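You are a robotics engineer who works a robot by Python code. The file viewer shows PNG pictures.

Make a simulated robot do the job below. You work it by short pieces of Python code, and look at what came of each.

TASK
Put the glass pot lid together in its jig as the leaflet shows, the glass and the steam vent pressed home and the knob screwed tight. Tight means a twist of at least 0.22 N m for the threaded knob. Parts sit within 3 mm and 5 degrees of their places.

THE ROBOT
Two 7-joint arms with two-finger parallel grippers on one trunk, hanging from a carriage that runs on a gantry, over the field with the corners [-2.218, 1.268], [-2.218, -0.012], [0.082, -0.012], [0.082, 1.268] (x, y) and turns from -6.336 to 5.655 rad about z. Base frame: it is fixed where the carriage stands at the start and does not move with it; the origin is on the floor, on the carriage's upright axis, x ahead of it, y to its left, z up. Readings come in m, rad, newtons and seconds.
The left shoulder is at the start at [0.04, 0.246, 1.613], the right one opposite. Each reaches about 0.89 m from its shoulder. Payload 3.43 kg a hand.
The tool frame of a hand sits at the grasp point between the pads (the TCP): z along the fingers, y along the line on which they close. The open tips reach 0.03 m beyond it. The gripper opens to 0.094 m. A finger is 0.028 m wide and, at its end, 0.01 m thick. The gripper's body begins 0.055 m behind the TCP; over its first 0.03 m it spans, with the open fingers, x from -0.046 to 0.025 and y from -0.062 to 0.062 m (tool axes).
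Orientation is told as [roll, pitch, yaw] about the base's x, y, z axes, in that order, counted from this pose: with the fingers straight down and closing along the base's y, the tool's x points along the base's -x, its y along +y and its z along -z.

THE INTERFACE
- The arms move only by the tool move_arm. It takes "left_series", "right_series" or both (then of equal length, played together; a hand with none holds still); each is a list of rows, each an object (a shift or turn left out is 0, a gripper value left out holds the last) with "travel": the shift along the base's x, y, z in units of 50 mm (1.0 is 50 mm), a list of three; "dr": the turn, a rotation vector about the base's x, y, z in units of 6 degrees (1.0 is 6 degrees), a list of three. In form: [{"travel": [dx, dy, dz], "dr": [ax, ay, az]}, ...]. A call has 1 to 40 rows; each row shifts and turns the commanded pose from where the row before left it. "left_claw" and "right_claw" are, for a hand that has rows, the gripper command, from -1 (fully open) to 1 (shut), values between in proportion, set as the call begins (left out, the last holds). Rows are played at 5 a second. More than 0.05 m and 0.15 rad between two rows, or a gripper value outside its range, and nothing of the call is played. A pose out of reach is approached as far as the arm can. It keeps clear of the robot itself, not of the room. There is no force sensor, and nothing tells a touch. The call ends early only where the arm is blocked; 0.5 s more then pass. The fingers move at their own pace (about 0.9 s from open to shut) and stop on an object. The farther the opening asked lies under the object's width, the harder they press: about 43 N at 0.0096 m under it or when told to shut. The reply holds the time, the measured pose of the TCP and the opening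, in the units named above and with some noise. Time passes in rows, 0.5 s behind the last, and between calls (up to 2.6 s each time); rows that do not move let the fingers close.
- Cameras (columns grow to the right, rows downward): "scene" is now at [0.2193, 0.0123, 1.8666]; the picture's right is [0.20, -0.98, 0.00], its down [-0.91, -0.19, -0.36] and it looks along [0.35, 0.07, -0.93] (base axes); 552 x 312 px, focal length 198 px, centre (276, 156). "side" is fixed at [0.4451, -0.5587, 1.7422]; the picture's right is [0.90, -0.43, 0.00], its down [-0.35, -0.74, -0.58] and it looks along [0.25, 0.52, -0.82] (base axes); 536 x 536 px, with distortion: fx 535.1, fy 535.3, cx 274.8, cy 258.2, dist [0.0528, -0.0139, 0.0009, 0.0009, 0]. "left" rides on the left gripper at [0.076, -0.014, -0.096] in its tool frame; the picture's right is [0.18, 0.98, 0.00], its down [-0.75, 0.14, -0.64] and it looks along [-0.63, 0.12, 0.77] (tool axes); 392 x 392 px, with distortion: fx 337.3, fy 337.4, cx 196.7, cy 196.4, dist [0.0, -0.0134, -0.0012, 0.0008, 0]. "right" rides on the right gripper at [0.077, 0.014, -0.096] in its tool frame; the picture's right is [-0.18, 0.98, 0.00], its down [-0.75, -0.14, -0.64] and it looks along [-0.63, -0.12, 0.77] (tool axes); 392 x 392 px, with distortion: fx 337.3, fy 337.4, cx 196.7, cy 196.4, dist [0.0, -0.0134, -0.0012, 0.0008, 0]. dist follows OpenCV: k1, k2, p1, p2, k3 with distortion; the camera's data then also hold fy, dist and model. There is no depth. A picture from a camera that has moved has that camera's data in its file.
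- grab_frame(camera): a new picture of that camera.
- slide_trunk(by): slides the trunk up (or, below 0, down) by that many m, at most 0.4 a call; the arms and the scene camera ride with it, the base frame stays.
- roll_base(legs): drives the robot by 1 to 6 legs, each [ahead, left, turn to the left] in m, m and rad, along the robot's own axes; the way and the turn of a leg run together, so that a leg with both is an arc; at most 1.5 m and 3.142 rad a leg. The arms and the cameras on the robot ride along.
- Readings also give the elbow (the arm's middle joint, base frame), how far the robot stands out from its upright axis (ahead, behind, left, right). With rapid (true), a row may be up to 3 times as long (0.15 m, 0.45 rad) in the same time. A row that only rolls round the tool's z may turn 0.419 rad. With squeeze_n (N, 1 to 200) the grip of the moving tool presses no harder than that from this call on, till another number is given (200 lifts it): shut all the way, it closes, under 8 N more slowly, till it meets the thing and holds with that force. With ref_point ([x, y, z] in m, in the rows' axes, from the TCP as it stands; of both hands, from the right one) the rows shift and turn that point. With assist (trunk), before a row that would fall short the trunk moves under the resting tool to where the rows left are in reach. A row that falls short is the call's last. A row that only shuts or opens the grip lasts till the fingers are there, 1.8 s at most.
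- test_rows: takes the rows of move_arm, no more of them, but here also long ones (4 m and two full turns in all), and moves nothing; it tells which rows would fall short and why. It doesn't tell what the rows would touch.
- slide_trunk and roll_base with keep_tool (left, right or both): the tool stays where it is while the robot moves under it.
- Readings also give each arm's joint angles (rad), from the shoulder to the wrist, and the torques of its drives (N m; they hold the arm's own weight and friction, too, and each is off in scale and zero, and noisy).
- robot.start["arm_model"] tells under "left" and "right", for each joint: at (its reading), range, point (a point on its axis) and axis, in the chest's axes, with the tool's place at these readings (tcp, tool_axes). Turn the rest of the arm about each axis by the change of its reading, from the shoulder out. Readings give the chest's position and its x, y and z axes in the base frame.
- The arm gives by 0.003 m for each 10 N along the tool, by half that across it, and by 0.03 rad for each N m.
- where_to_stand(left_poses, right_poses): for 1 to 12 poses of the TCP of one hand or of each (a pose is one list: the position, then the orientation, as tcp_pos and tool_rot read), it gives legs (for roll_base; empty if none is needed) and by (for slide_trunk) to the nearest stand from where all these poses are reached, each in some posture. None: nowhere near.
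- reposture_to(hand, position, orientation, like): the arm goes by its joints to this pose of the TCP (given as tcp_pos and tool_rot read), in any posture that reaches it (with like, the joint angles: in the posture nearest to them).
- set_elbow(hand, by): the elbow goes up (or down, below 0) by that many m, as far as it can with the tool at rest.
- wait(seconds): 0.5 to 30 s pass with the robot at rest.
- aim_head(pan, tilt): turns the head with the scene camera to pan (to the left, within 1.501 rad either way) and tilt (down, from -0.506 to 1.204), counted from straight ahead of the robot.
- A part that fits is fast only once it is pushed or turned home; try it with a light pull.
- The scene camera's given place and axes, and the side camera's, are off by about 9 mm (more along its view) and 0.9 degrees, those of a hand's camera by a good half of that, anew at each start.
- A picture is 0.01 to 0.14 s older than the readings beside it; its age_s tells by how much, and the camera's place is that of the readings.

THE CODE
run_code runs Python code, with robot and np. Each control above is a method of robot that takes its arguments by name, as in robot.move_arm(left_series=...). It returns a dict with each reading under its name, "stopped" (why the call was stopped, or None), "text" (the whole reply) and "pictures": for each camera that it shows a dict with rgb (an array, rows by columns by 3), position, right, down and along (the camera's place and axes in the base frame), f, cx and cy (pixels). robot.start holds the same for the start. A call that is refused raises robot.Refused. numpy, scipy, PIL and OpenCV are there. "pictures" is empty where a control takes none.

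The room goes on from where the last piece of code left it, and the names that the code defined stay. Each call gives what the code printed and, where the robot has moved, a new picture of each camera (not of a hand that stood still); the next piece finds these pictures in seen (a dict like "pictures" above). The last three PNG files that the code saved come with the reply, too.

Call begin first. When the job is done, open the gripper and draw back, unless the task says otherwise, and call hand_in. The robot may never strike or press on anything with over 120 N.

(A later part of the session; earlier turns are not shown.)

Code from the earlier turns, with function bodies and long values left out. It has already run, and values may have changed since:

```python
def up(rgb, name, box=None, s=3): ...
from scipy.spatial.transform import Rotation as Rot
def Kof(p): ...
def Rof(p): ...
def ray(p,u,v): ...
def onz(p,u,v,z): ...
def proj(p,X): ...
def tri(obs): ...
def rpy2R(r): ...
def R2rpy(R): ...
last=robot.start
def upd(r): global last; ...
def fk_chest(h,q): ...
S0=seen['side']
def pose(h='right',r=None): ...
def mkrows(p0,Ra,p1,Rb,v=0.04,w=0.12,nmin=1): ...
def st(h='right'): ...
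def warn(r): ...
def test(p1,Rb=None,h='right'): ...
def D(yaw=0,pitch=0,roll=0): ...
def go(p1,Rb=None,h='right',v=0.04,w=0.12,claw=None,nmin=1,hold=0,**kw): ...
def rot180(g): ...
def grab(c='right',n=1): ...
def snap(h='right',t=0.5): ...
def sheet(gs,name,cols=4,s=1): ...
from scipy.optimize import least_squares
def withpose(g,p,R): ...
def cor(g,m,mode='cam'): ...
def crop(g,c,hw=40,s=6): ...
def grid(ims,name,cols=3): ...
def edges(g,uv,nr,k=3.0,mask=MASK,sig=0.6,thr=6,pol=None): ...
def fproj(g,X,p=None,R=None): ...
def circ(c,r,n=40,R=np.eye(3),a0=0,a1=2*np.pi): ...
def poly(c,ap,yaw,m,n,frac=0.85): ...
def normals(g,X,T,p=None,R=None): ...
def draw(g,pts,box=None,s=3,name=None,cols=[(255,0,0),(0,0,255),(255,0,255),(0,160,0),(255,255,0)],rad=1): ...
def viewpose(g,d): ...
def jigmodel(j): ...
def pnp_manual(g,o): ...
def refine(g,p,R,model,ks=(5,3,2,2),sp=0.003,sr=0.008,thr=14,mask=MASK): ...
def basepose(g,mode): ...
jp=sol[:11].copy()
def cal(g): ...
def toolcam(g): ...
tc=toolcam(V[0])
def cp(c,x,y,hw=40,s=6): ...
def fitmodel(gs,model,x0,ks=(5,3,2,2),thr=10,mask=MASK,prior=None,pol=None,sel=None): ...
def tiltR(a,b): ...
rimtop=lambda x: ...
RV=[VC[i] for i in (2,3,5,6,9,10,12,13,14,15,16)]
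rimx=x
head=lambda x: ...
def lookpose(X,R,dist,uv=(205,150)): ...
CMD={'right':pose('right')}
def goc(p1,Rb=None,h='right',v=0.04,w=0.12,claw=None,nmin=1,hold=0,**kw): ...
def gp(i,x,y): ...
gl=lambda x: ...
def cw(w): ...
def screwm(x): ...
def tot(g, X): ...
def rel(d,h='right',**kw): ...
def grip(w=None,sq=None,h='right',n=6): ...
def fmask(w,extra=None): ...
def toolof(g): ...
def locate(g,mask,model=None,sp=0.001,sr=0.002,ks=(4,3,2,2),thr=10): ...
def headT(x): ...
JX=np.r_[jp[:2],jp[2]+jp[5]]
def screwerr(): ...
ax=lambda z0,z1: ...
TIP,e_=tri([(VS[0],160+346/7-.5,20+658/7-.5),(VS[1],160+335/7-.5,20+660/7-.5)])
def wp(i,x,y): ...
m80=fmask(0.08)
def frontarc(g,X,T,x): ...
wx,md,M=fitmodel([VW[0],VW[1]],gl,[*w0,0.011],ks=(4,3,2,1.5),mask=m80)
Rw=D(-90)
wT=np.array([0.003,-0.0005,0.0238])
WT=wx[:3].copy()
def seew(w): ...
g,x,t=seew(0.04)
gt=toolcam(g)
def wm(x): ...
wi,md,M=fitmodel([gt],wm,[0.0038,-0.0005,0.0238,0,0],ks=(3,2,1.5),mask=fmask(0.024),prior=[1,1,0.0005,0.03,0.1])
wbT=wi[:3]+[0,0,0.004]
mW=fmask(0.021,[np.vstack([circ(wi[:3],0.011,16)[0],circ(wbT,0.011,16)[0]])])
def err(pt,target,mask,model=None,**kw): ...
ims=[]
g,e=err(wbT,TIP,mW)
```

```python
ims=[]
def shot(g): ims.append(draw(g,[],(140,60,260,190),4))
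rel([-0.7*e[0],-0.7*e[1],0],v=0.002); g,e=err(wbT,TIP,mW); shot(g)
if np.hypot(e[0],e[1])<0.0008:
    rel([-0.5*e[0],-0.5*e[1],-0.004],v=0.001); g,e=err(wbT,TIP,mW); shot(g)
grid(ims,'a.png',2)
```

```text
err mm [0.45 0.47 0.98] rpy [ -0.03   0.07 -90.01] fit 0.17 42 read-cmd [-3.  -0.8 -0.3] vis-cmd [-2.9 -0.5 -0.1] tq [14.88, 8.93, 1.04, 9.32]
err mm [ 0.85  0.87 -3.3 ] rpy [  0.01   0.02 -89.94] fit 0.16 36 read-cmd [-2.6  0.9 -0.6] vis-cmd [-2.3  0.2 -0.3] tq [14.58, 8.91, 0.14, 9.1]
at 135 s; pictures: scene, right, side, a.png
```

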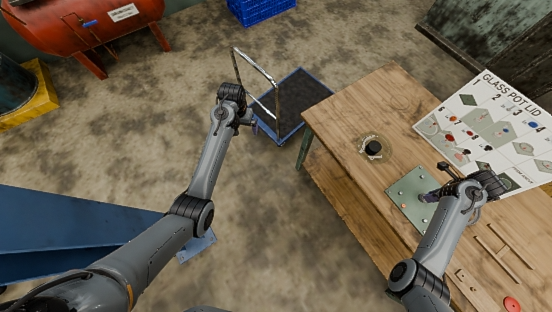

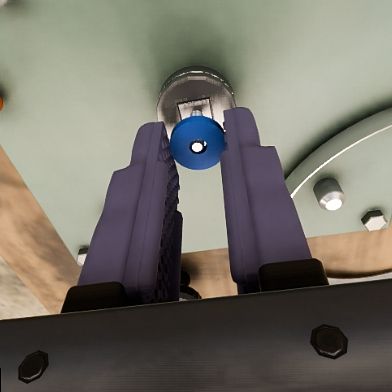

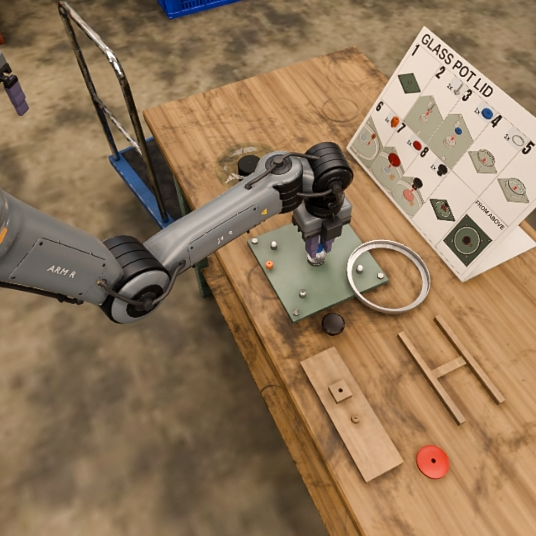

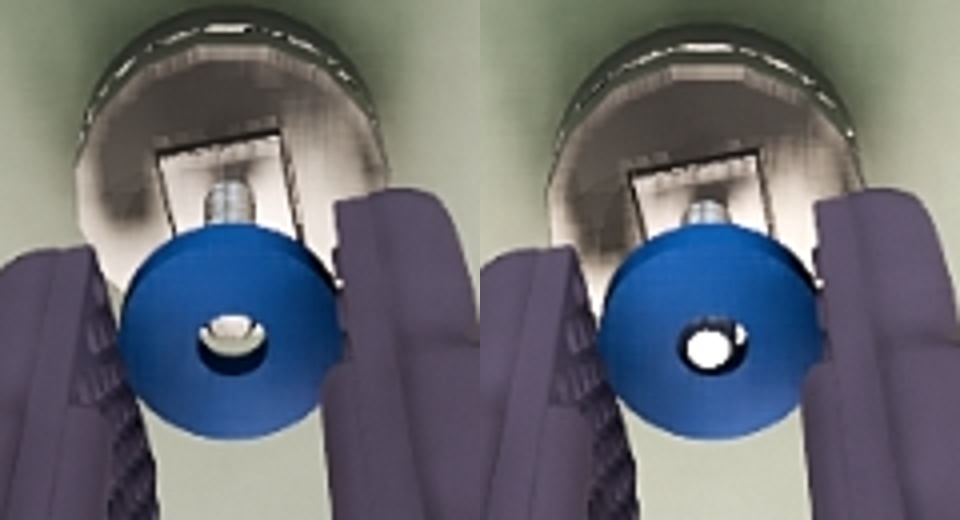

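```python
ims=[]
rel([-0.0007,-0.0007,-0.008],v=0.002); g,e=err(wbT,TIP,mW); shot(g)
rel([-0.6*e[0],-0.6*e[1],(0.8734+0.003-TIP[2])-e[2]],v=0.002); g,e=err(wbT,TIP,mW); shot(g)
grip(0.04); shot(snap())
rel([0,0,0.05],v=0.015)
R=D(-80,-25); goc(lookpose([JX[0],JX[1],0.885],R,.19,(205,90)),R,claw=cw(0.08)); g=locate(cal(snap()),m80)
ims.append(draw(g,[fproj(g,circ(TIP,0.0025,12)[0]),fproj(g,circ([TIP[0],TIP[1],0.8774],0.0109,24)[0])],(140,10,260,140),4))
grid(ims,'a.png',4)
```

```text
err mm [  1.47   0.23 -11.5 ] rpy [ -0.07   0.04 -89.96] fit 0.2 29 read-cmd [-1.2  1.  -0.1] vis-cmd [-1.   0.2 -0.5] tq [14.86, 9.18, 0.03, 9.63]
err mm [ -0.37  -0.26 -23.9 ] rpy [ -0.    -0.09 -89.97] fit 0.2 26 read-cmd [-1.7  1.1  0. ] vis-cmd [-2.  -0.1 -0.7] tq [14.99, 9.15, 0.72, 9.12]
width 0.0399
at 144 s; pictures: scene, right, side, a.png
```

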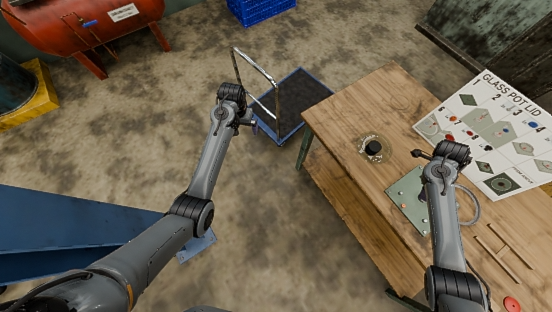

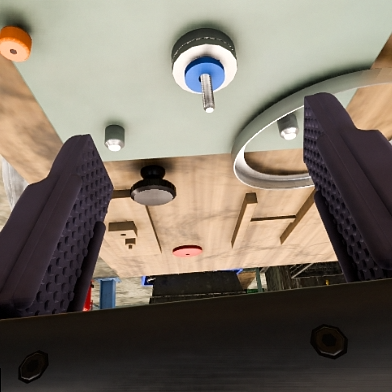

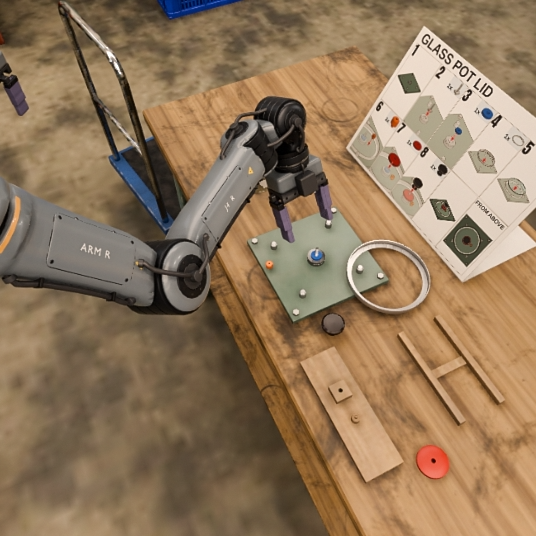

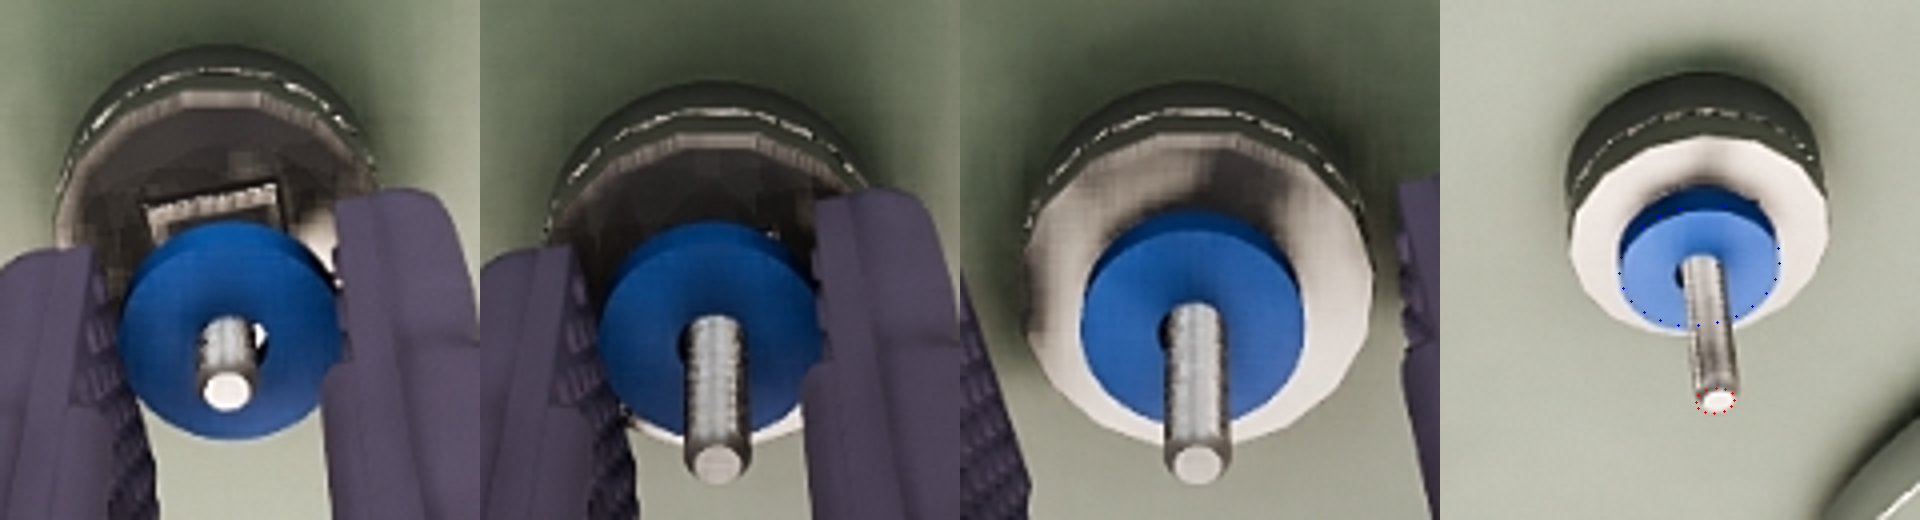

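```python
Rt=tiltR(rimx[3],rimx[4]); nz=Rt[:,2]
def ringm(x): return circ(rimx[:3]-nz*x[0],x[1],72,Rt)
def side(sign,lim=0.3):
    def f(g,X,T,x):
        d=g['position'][:2]-rimx[:2]; d/=np.linalg.norm(d); u=X[:,:2]-rimx[:2]; return sign*(u@d)/np.linalg.norm(u,axis=1)>lim
    return f
a,md,M=fitmodel(RV,ringm,[0.012,0.081],ks=(3,2,1.5),sel=side(1,0.3),prior=[1,0.0002],thr=6); print('outer bottom',a,md)
b,md,M=fitmodel(RV,ringm,[0.010,0.071],ks=(4,3,2,1.5),sel=side(1,-0.3),thr=6); print('ledge inner top',b,md)
c,md,M=fitmodel(RV,ringm,[0.011,0.071],ks=(3,2,1.5),sel=side(-1,0.3),prior=[1,1],thr=6); print('ledge inner far',c,md)
grid([draw(RV[i],[fproj(RV[i],ringm(a)[0]),fproj(RV[i],ringm(b)[0]),fproj(RV[i],ringm(c)[0])],bx,4) for i,bx in ((0,(130,110,350,290)),(5,(90,150,310,330)),(3,(170,20,390,200)),(6,(50,90,270,270)))],'a.png',2)
r=upd(robot.slide_trunk(by=-0.05,keep_tool='right')); warn(r); CMD['right']=pose()
ang=np.radians(105); gpnt=rimx[:3]+Rt@np.array([np.cos(ang),np.sin(ang),0])*0.0802
Rg=Rt@D(15); print(gpnt); test(gpnt+[0,0,0.02],Rg); st()
```

```text
outer bottom [0.0105 0.0806] 0.1366330873153212
ledge inner top [0.0101 0.0698] 0.1777982325132088
ledge inner far [0.0095 0.0696] 0.24241317839656257
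[ 0.8678 -0.0617  0.8748]
every row is in reach
right t 145.6 p [ 0.7722 -0.0051  0.9651] rpy [  0.1 -24.9 -80.2] w 0.0802 q [0.367, 0.496, -0.157, 1.377, 0.374, -1.974, 1.733] elb [0.4897, -0.1607, 1.1071] chest [0.0792, 0.0006, 1.3762]
at 146 s; pictures: scene, left, side, a.png
```

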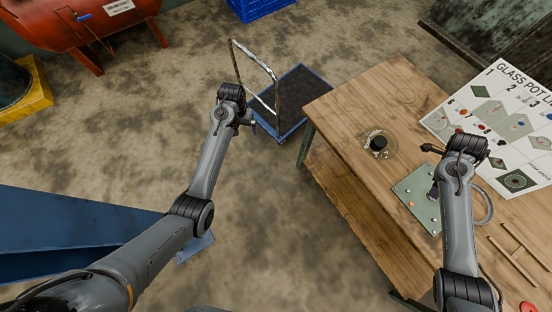

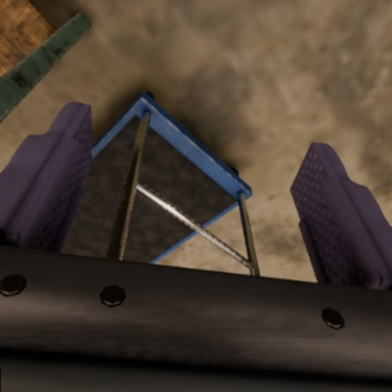

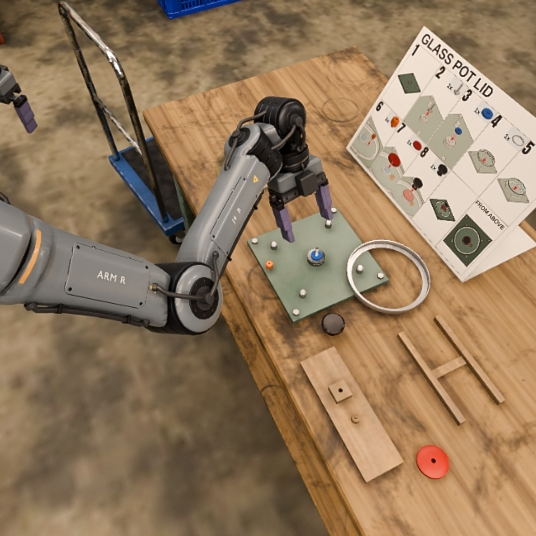

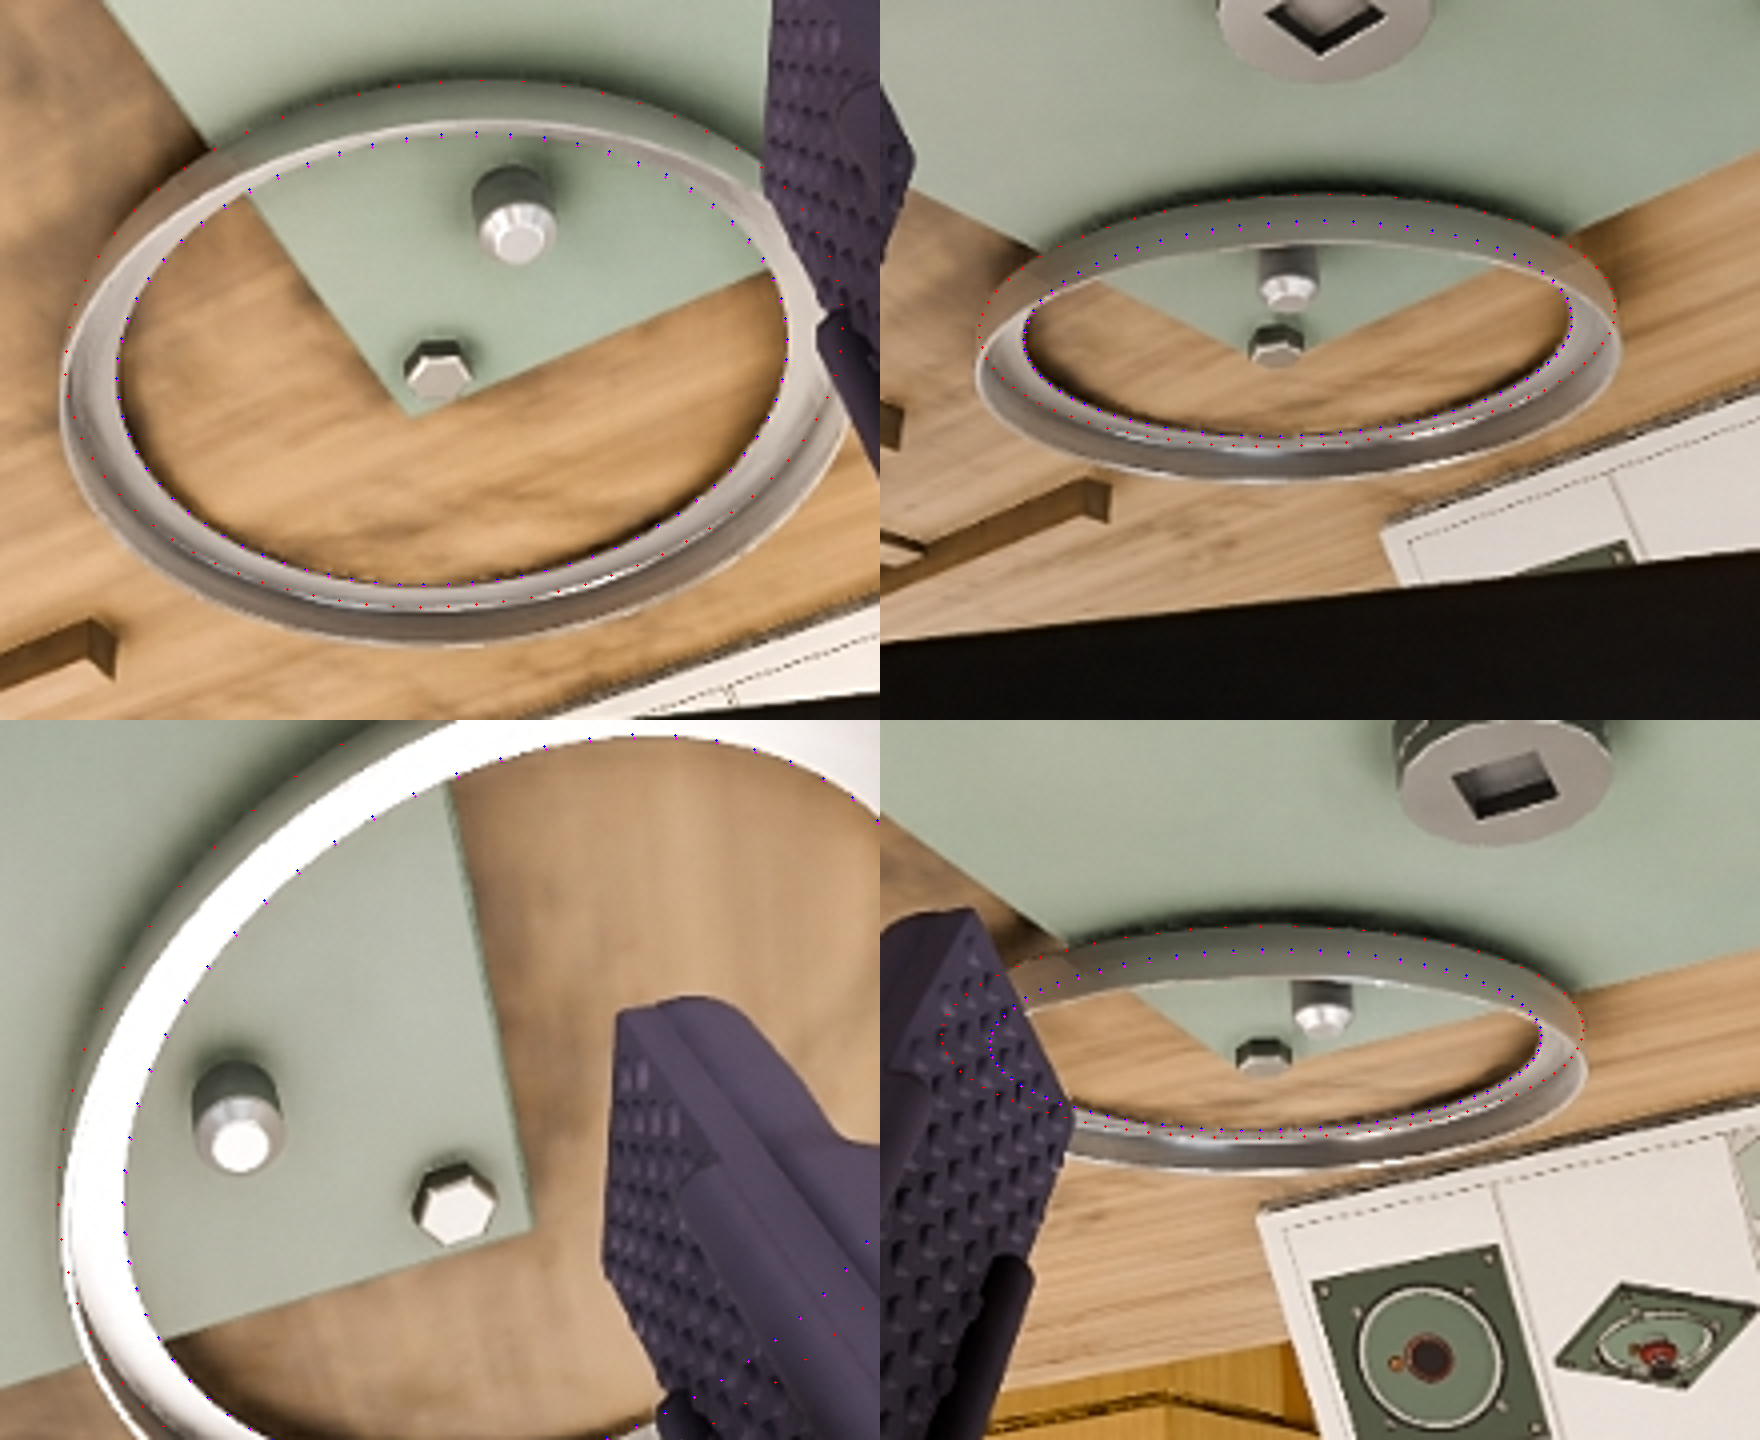

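```python
rT=np.array([0,-0.0005,0.0212])
goc([0.80,-0.03,0.98],D(-10),claw=cw(0.016))
goc(gpnt-Rg@rT+nz*0.04,Rg)
goc(gpnt-Rg@rT+nz*0.014,Rg,v=0.01)
def ring2(x):
    R=tiltR(x[3],x[4]); a=circ(x[:3],0.0804,120,R); b=circ(np.array(x[:3])-R[:,2]*0.0098,0.0697,120,R); return np.vstack([a[0],b[0]]),np.vstack([a[1],b[1]])
def seerim(w,x0):
    g=locate(cal(snap()),fmask(w))
    x,md,M=fitmodel([g],ring2,x0,ks=(3,2,1.5),mask=fmask(w),prior=[.002,.002,.0005,.005,.005],thr=8)
    c=tot(g,x[:3]); n=toolof(g)[1].T@tiltR(x[3],x[4])[:,2]
    print('rim',x,'in tool',(c*1e3).round(2),n,'fit',round(md,2),g['d']); return g,x,c
g,x,c=seerim(0.016,rimx[:5])
draw(g,[fproj(g,ring2(x)[0]),fproj(g,jigmodel(jp)[0])],(0,0,392,310),3.5,'a.png')
```

```text
rim [ 0.8878 -0.1393  0.8689  0.0682  0.0802] in tool [ -1.85 -80.41  33.6 ] [-0.0025 -0.0054 -1.    ] fit 0.1 [-0.0004  0.0001 -0.0011  0.0009  0.0005 -0.003 ]
at 152 s; pictures: scene, right, side, a.png
```

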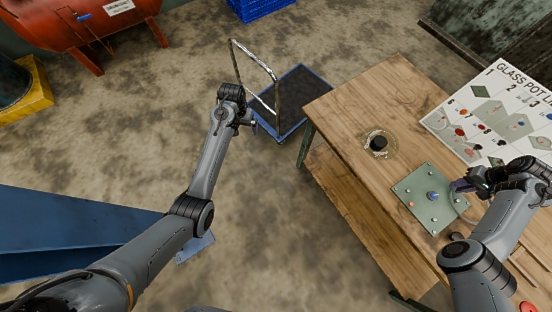

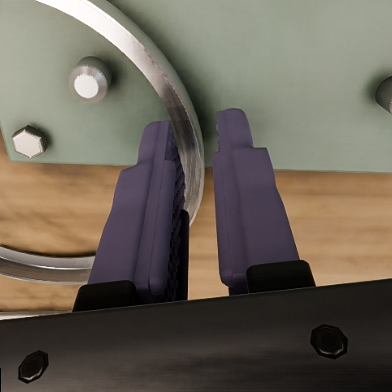

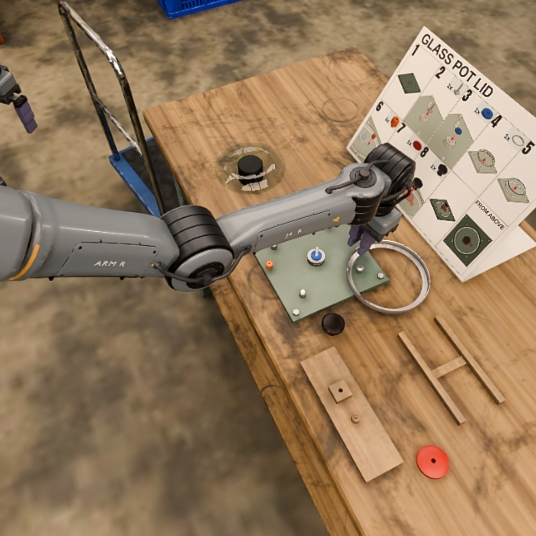

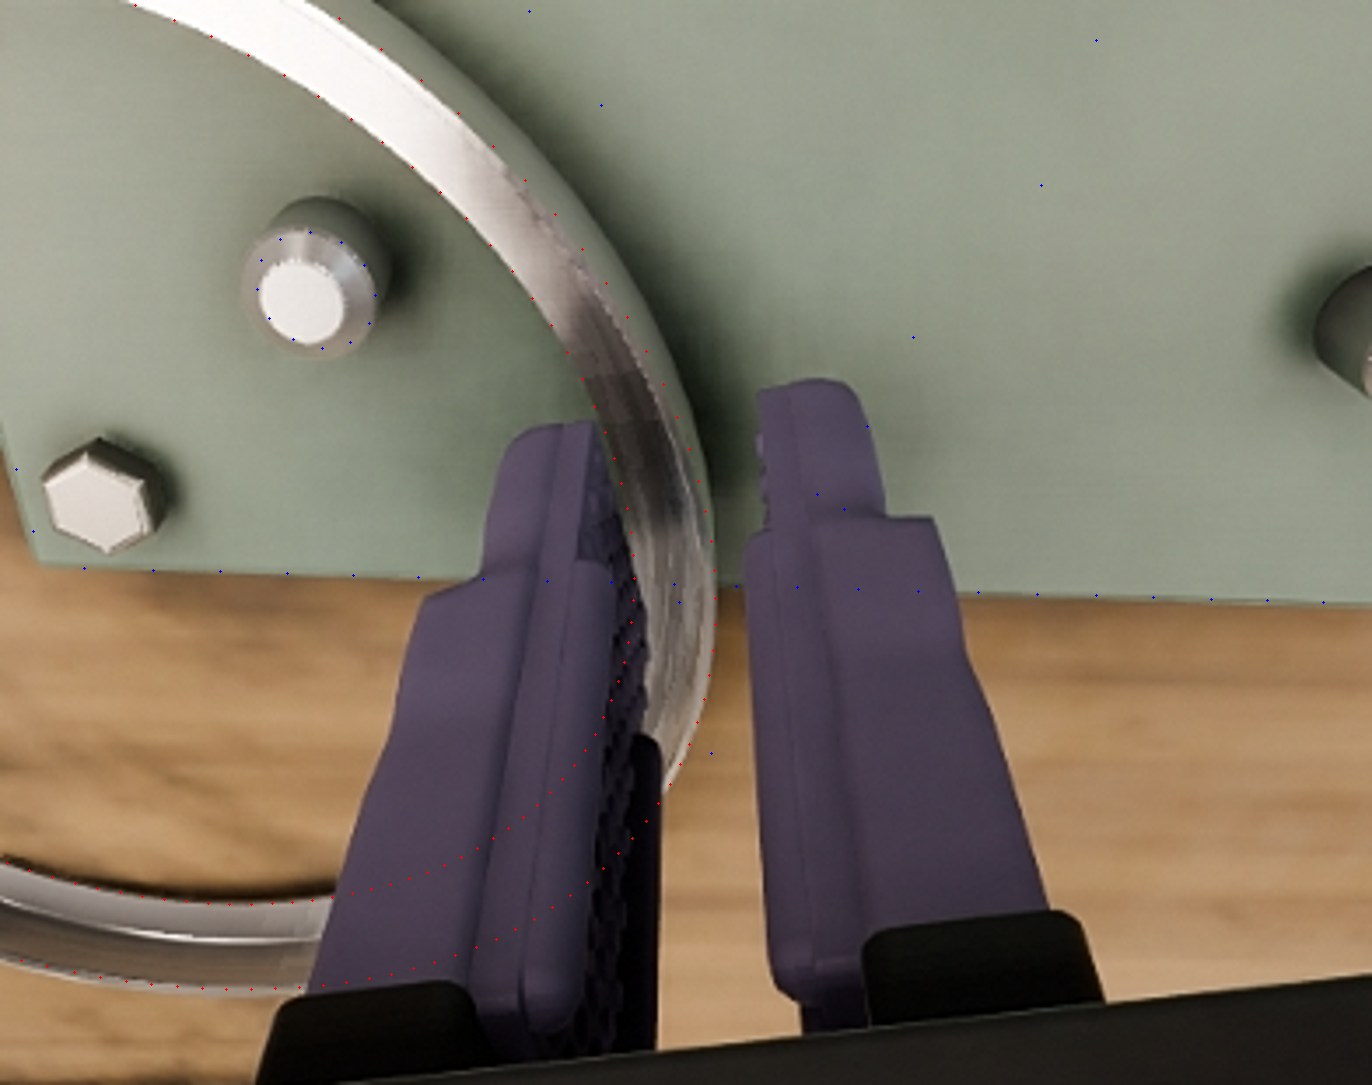

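```python
cT=np.array([0,-0.0802,0.0216])
rel(Rg@(c-cT),v=0.004)
g,x,c=seerim(0.016,x)
if abs(c[2]-cT[2])>0.0008 or abs(c[1]-cT[1])>0.001:
    rel(Rg@(c-cT),v=0.004); g,x,c=seerim(0.016,x)
grip(None,200)
ga=cal(snap())
rel(nz*0.006,v=0.002)
rel([0,0,0.03],v=0.006)
gb=cal(snap()); st()
def riminhand(g,x0):
    gt=toolcam(g)
    def m(x):
        R=tiltR(x[3],x[4]); a=circ(x[:3],0.0804,120,R); b=circ(np.array(x[:3])+R[:,2]*0.0098,0.0697,120,R); return np.vstack([a[0],b[0]]),np.vstack([a[1],b[1]])
    x,md,M=fitmodel([gt],m,x0,ks=(5,3,2,1.5),mask=fmask(0.003),prior=[.003,.002,.003,.05,.02],thr=8)
    print('in hand',x,round(md,2)); return x,fproj(gt,m(x)[0])
xa,pa=riminhand(ga,[*cT,0,0]); xb,pb=riminhand(gb,xa)
grid([draw(ga,[pa],(0,0,300,310),2.6),draw(gb,[pb],(0,0,300,310),2.6)],'a.png',2)
```

```text
rim [ 0.8876 -0.1391  0.8691  0.0683  0.0804] in tool [ -0.19 -80.57  21.98] [-0.0036 -0.0055 -1.    ] fit 0.11 [-0.0008  0.0002 -0.0002  0.001   0.0002 -0.0021]
width 0.0018
right t 159.2 p [ 0.8699 -0.0627  0.9343] rpy [ 4.8  3.4 15.4] w 0.0018 q [0.621, 0.407, 0.651, 0.873, -0.293, -1.674, 0.068] elb [0.5281, -0.111, 1.1468] chest [0.0791, 0.0006, 1.3761]
in hand [ 0.0004 -0.0796  0.0225  0.004   0.0056] 0.09
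in hand [ 0.0006 -0.0788  0.0226 -0.0475 -0.0002] 0.17
at 159 s; pictures: scene, right, side, a.png
```

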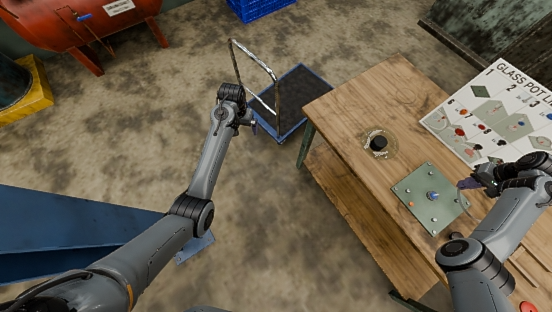

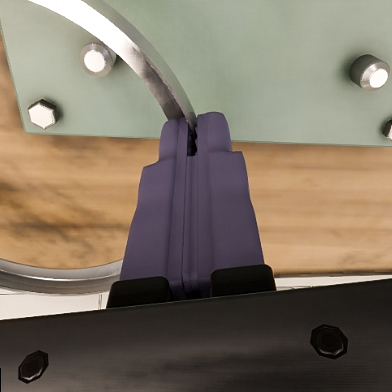

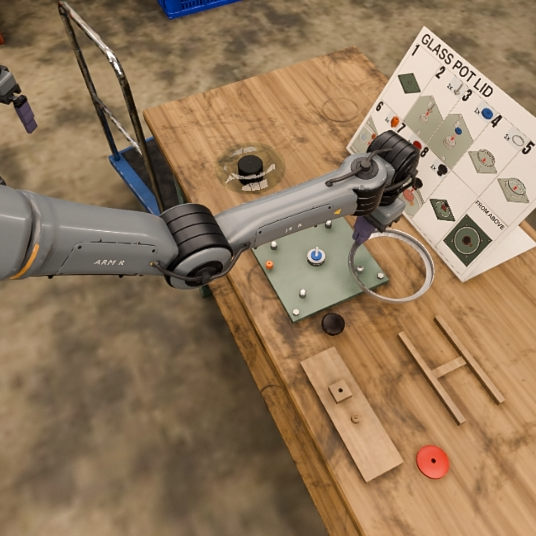

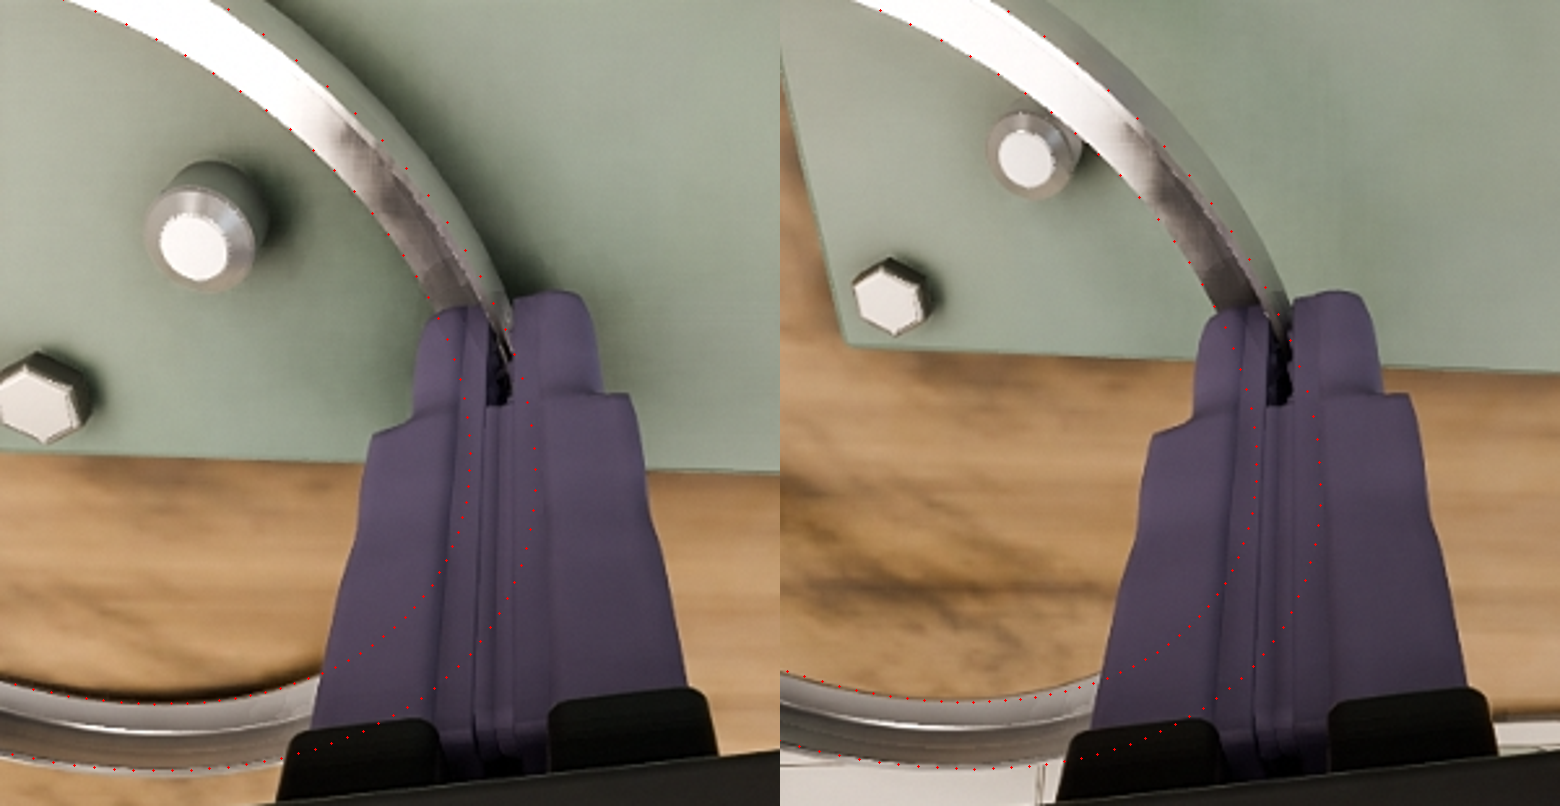

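```python
rel([0,0,0.025],v=0.008)
Rp=D(0)
goc([JX[0],JX[1]+0.080,0.957],Rp,v=0.012,w=0.04)
g=locate(cal(snap()),fmask(0.003)); gs=grab('side')
def ringH(x):  # pivot at the pinch: px,py,pz,tilt about x, tilt about y, yaw
    R=Rot.from_rotvec([x[3],x[4],0]).as_matrix(); c=np.array(x[:3])+R@[0,-0.0804,0]
    a=circ(c,0.0804,120,R); b=circ(c+R[:,2]*0.0098,0.0697,120,R); return np.vstack([a[0],b[0]]),np.vstack([a[1],b[1]])
def rimH(g,x0):
    x,md,M=fitmodel([toolcam(g)],ringH,x0,ks=(4,3,2,1.5),mask=fmask(0.003),prior=[.002,.0004,.0004,.05,.02],thr=8)
    R=Rot.from_rotvec([x[3],x[4],0]).as_matrix(); c=x[:3]+R@[0,-0.0804,0]
    print('in hand',x,'centre',c,round(md,2)); return x,c,R
xh,ch,Rh=rimH(g,[0,0.0002,0.022,-0.02,0])
draw(g,[fproj(tc,ringH(xh)[0]),fproj(g,jigmodel(jp)[0])],(0,0,392,310),3.5,'a.png')
# calibrate the side camera on the jig
X,T=jigmodel(jp)
print(proj(S0,[[*jp[:2],jp[2]+jp[5]]]))
(ps,Rs_),d,me,md=refine(S0,S0['position'],Rof(S0),(X[:128],T[:128]),ks=(8,5,3,2,1.5),sp=0.008,sr=0.008,mask=None); print(d,md)
SIDE=lambda g: withpose(g,ps,Rs_)
gs=SIDE(gs); p,R=toolof(g)
draw(gs,[fproj(gs,X[:128]),fproj(gs,p+ringH(xh)[0]@R.T)],(230,160,410,340),6,'b.png')
```

```text
in hand [-0.0003  0.0005  0.0219 -0.0497 -0.0226] centre [-0.0003 -0.0798  0.0259] 0.2
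[315.6766 258.8042]
[-0.0037  0.0022 -0.0032 -0.0037  0.0021 -0.0073] 0.09386392714447668
at 164 s; pictures: scene, right, side, a.png, b.png
```

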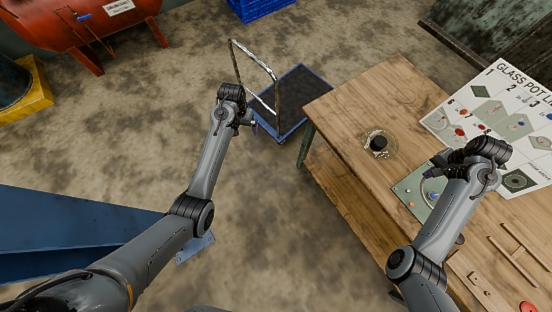

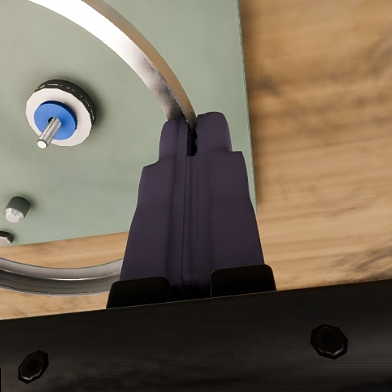

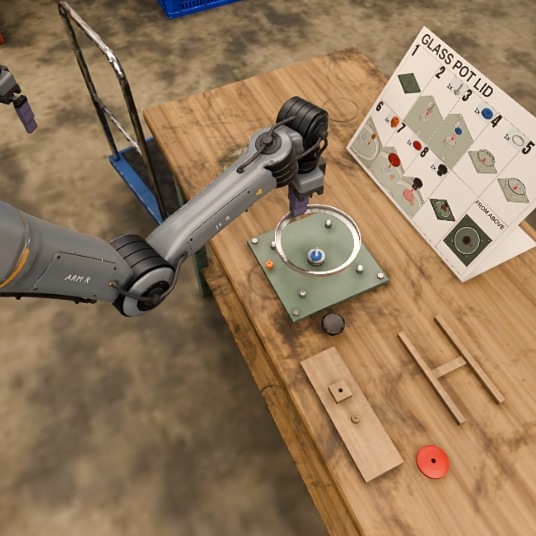

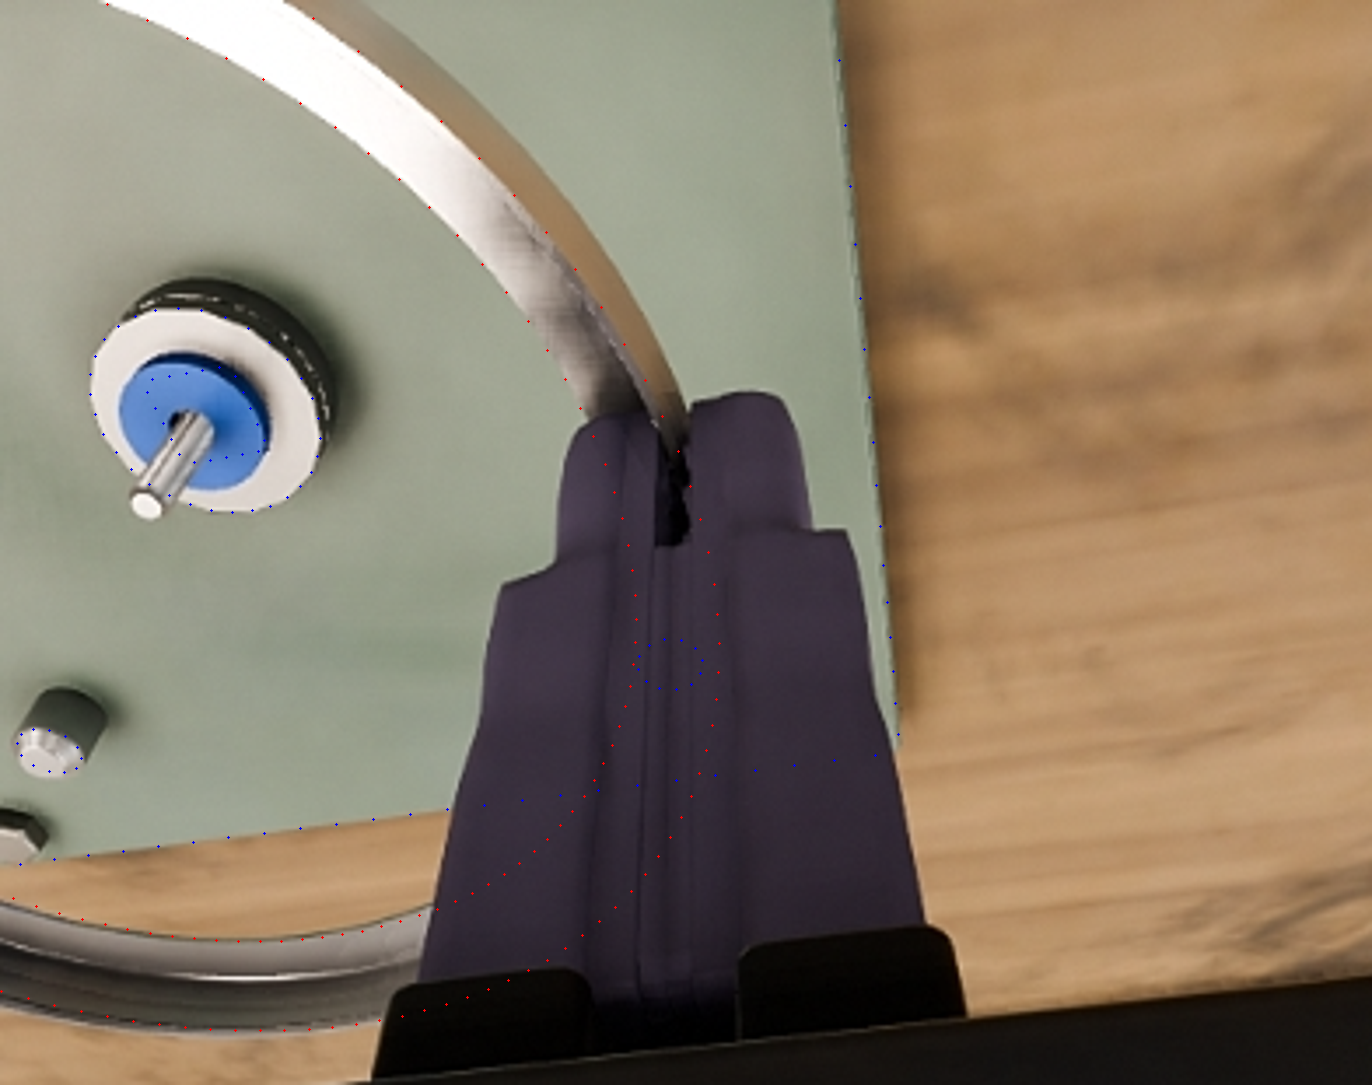

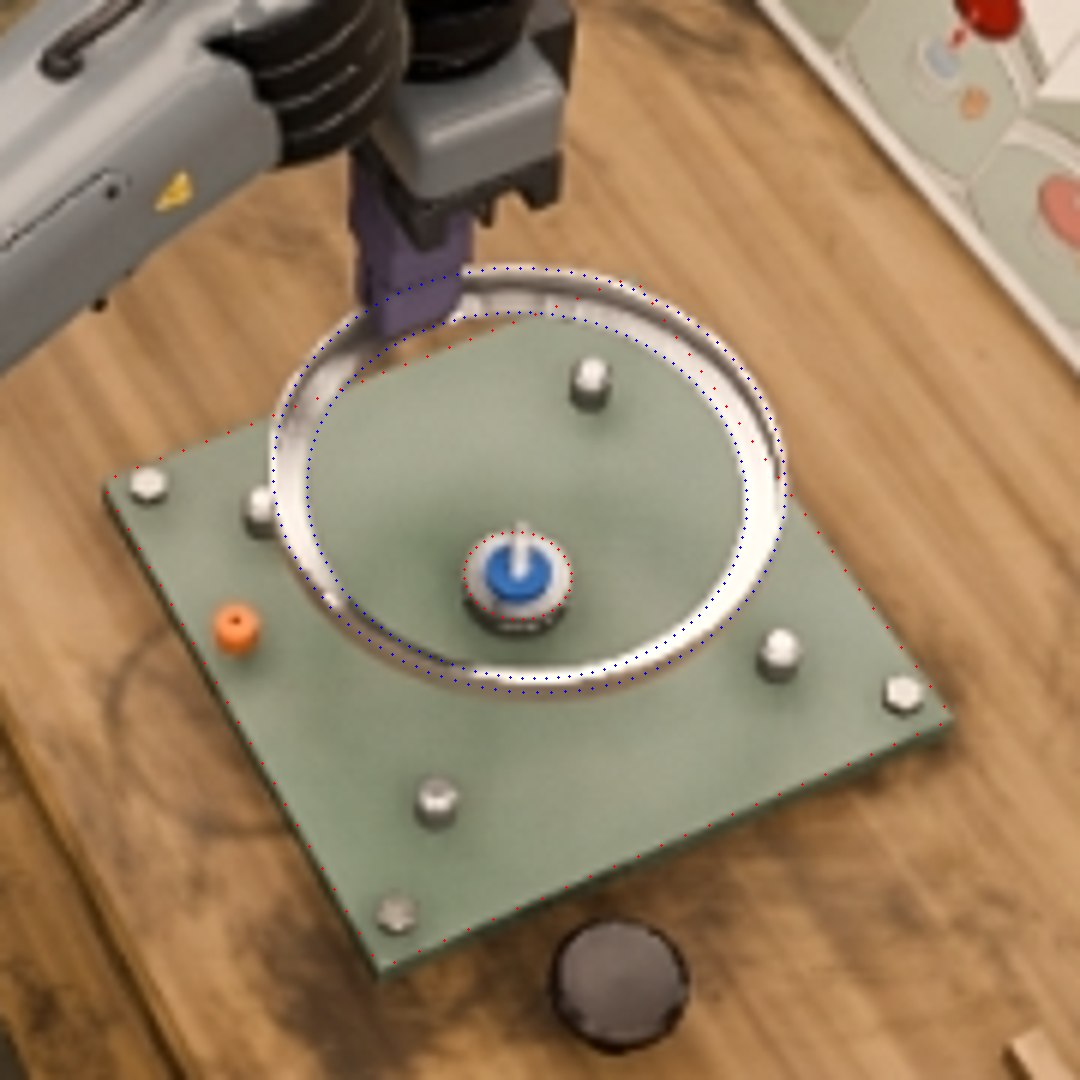

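```python
def fit2(gs,masks,model,x0,ks,prior=None,thr=8,wts=None):
    x=np.array(x0,float);x0=x.copy(); wts=wts or [1]*len(gs)
    for k in ks:
        X,T=model(x); M=[]
        for g,m,kk in zip(gs,masks,k):
            a,n=normals(g,X,T); e,ok=edges(g,a,n,kk,thr=thr,mask=m); M.append((e,n,ok,np.array(g['position']),Rof(g)))
        def f(x):
            X,_=model(x)
            o=[w*((fproj(g,X[ok],p,R)-e[ok])*n[ok]).sum(1)/0.3 for w,g,(e,n,ok,p,R) in zip(wts,gs,M)]
            if prior is not None: o.append((x-x0)/np.array(prior))
            return np.concatenate(o)
        s=least_squares(f,x,x_scale=0.001,loss='soft_l1');x=s.x
    return x,np.median(np.abs(s.fun))*.3,M
def rimworld(g,gs,ch,Rh):
    p,R=toolof(g); c=p+R@ch; n=-R@Rh[:,2]
    x,md,M=fit2([g,gs],[fmask(0.003),None],ring2,[*c,-n[1],n[0]],[(5,1.5),(4,1.5),(2,1.25),(1.5,1.25)],prior=[.003,.003,.003,.05,.05])
    print('start',c,-n[1],n[0],'fit',x,round(md,2)); return x
xw=rimworld(g,gs,ch,Rh)
grid([draw(g,[fproj(g,ring2(xw)[0])],(0,0,300,300),3),draw(gs,[fproj(gs,ring2(xw)[0])],(265,185,375,295),900/110)],'a.png',2)
```

```text
start [ 0.7813 -0.0425  0.931 ] 0.04949083499103427 -0.02466567201716445 fit [ 0.7801 -0.0423  0.9336  0.0219  0.0053] 0.19
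at 164 s; pictures: a.png
```

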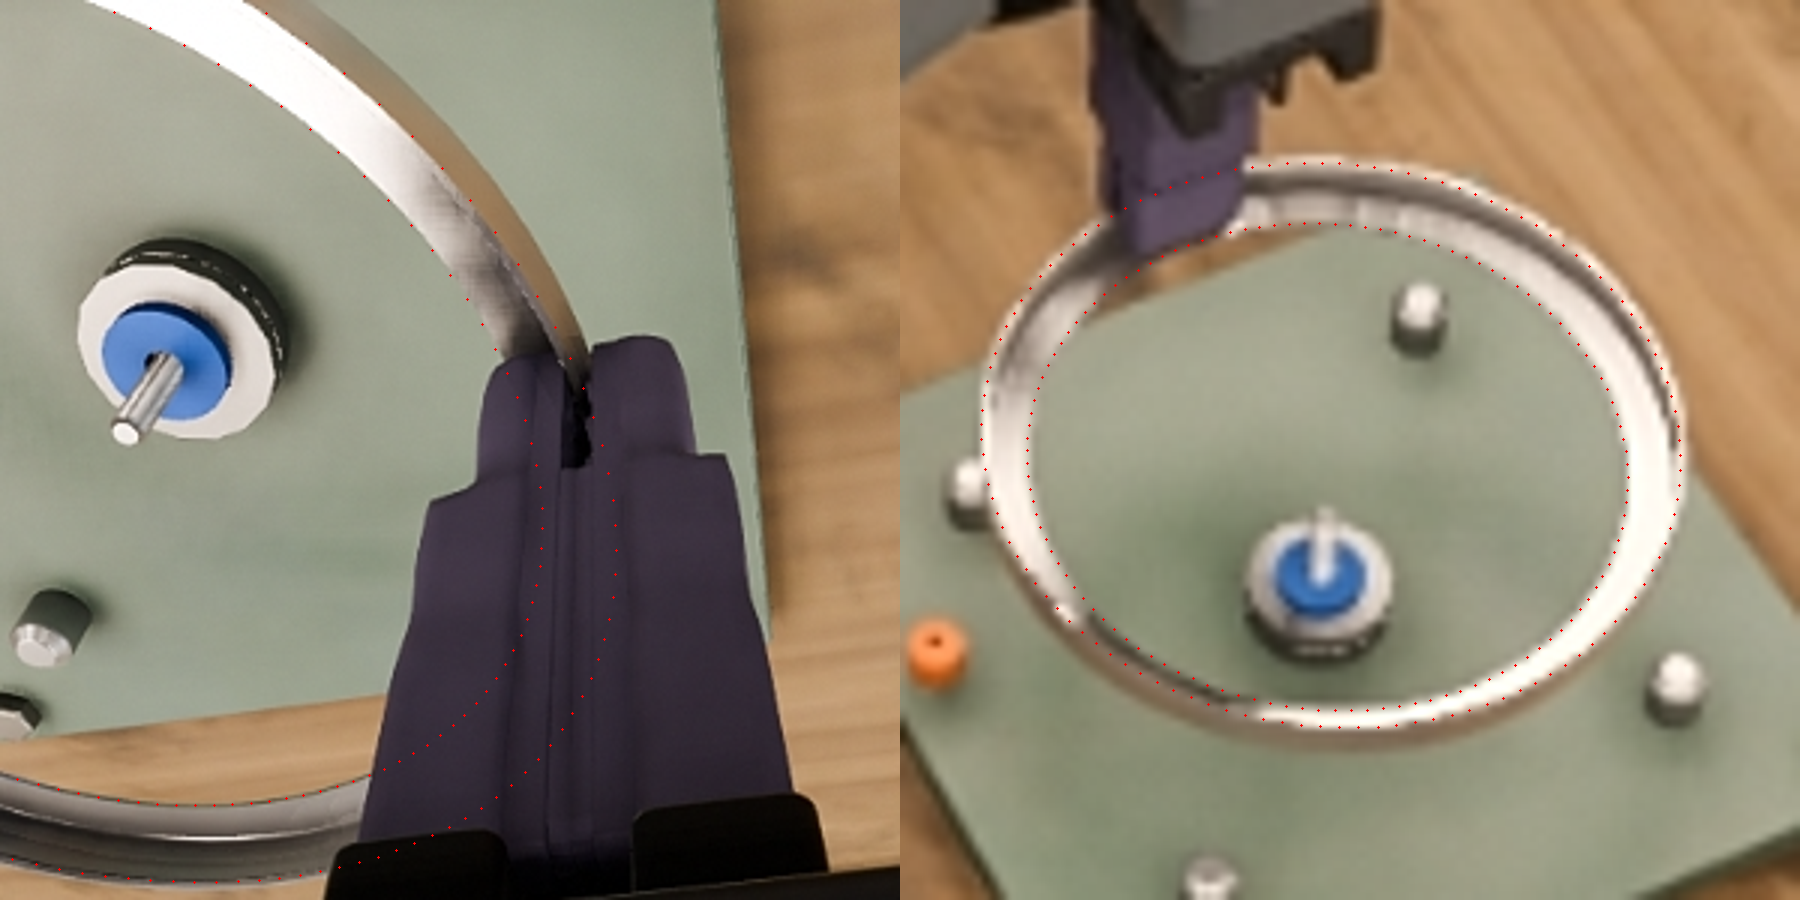

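```python
def inhand_from_world(g,xw):
    p,R=toolof(g); ch=R.T@(xw[:3]-p); n=R.T@(-tiltR(xw[3],xw[4])[:,2]); return ch,tiltR(-n[1],n[0])
ch,Rh=inhand_from_world(g,xw); print(ch)
def movepart(c,target,rv=(0,0,0),h='right',**kw):
    p,R=CMD[h]; Q=Rot.from_rotvec(rv).as_matrix()
    return goc(np.array(target)+Q@(p-c),Q@R,h=h,**kw)
movepart(xw[:3],[JX[0],JX[1],0.892],(-xw[3],-xw[4],0),v=0.008)
g=locate(cal(snap()),fmask(0.003)); gs=SIDE(grab('side')); print(g['d'],g['md'])
xw=rimworld(g,gs,ch,Rh)
grid([draw(g,[fproj(g,ring2(xw)[0]),fproj(g,jigmodel(jp)[0])],(0,0,300,300),3),draw(gs,[fproj(gs,ring2(xw)[0])],(260,200,370,310),900/110)],'a.png',2)
```

```text
[ 0.0008 -0.0797  0.0232]
[ 0.0008  0.0005 -0.0008  0.0004  0.0002  0.0001] 0.2658371114537753
start [ 0.7811 -0.0419  0.8921] 0.0018919336146093358 0.0038624238176063488 fit [ 0.7813 -0.0421  0.8915 -0.0116  0.001 ] 0.17
at 166 s; pictures: scene, right, side, a.png
```

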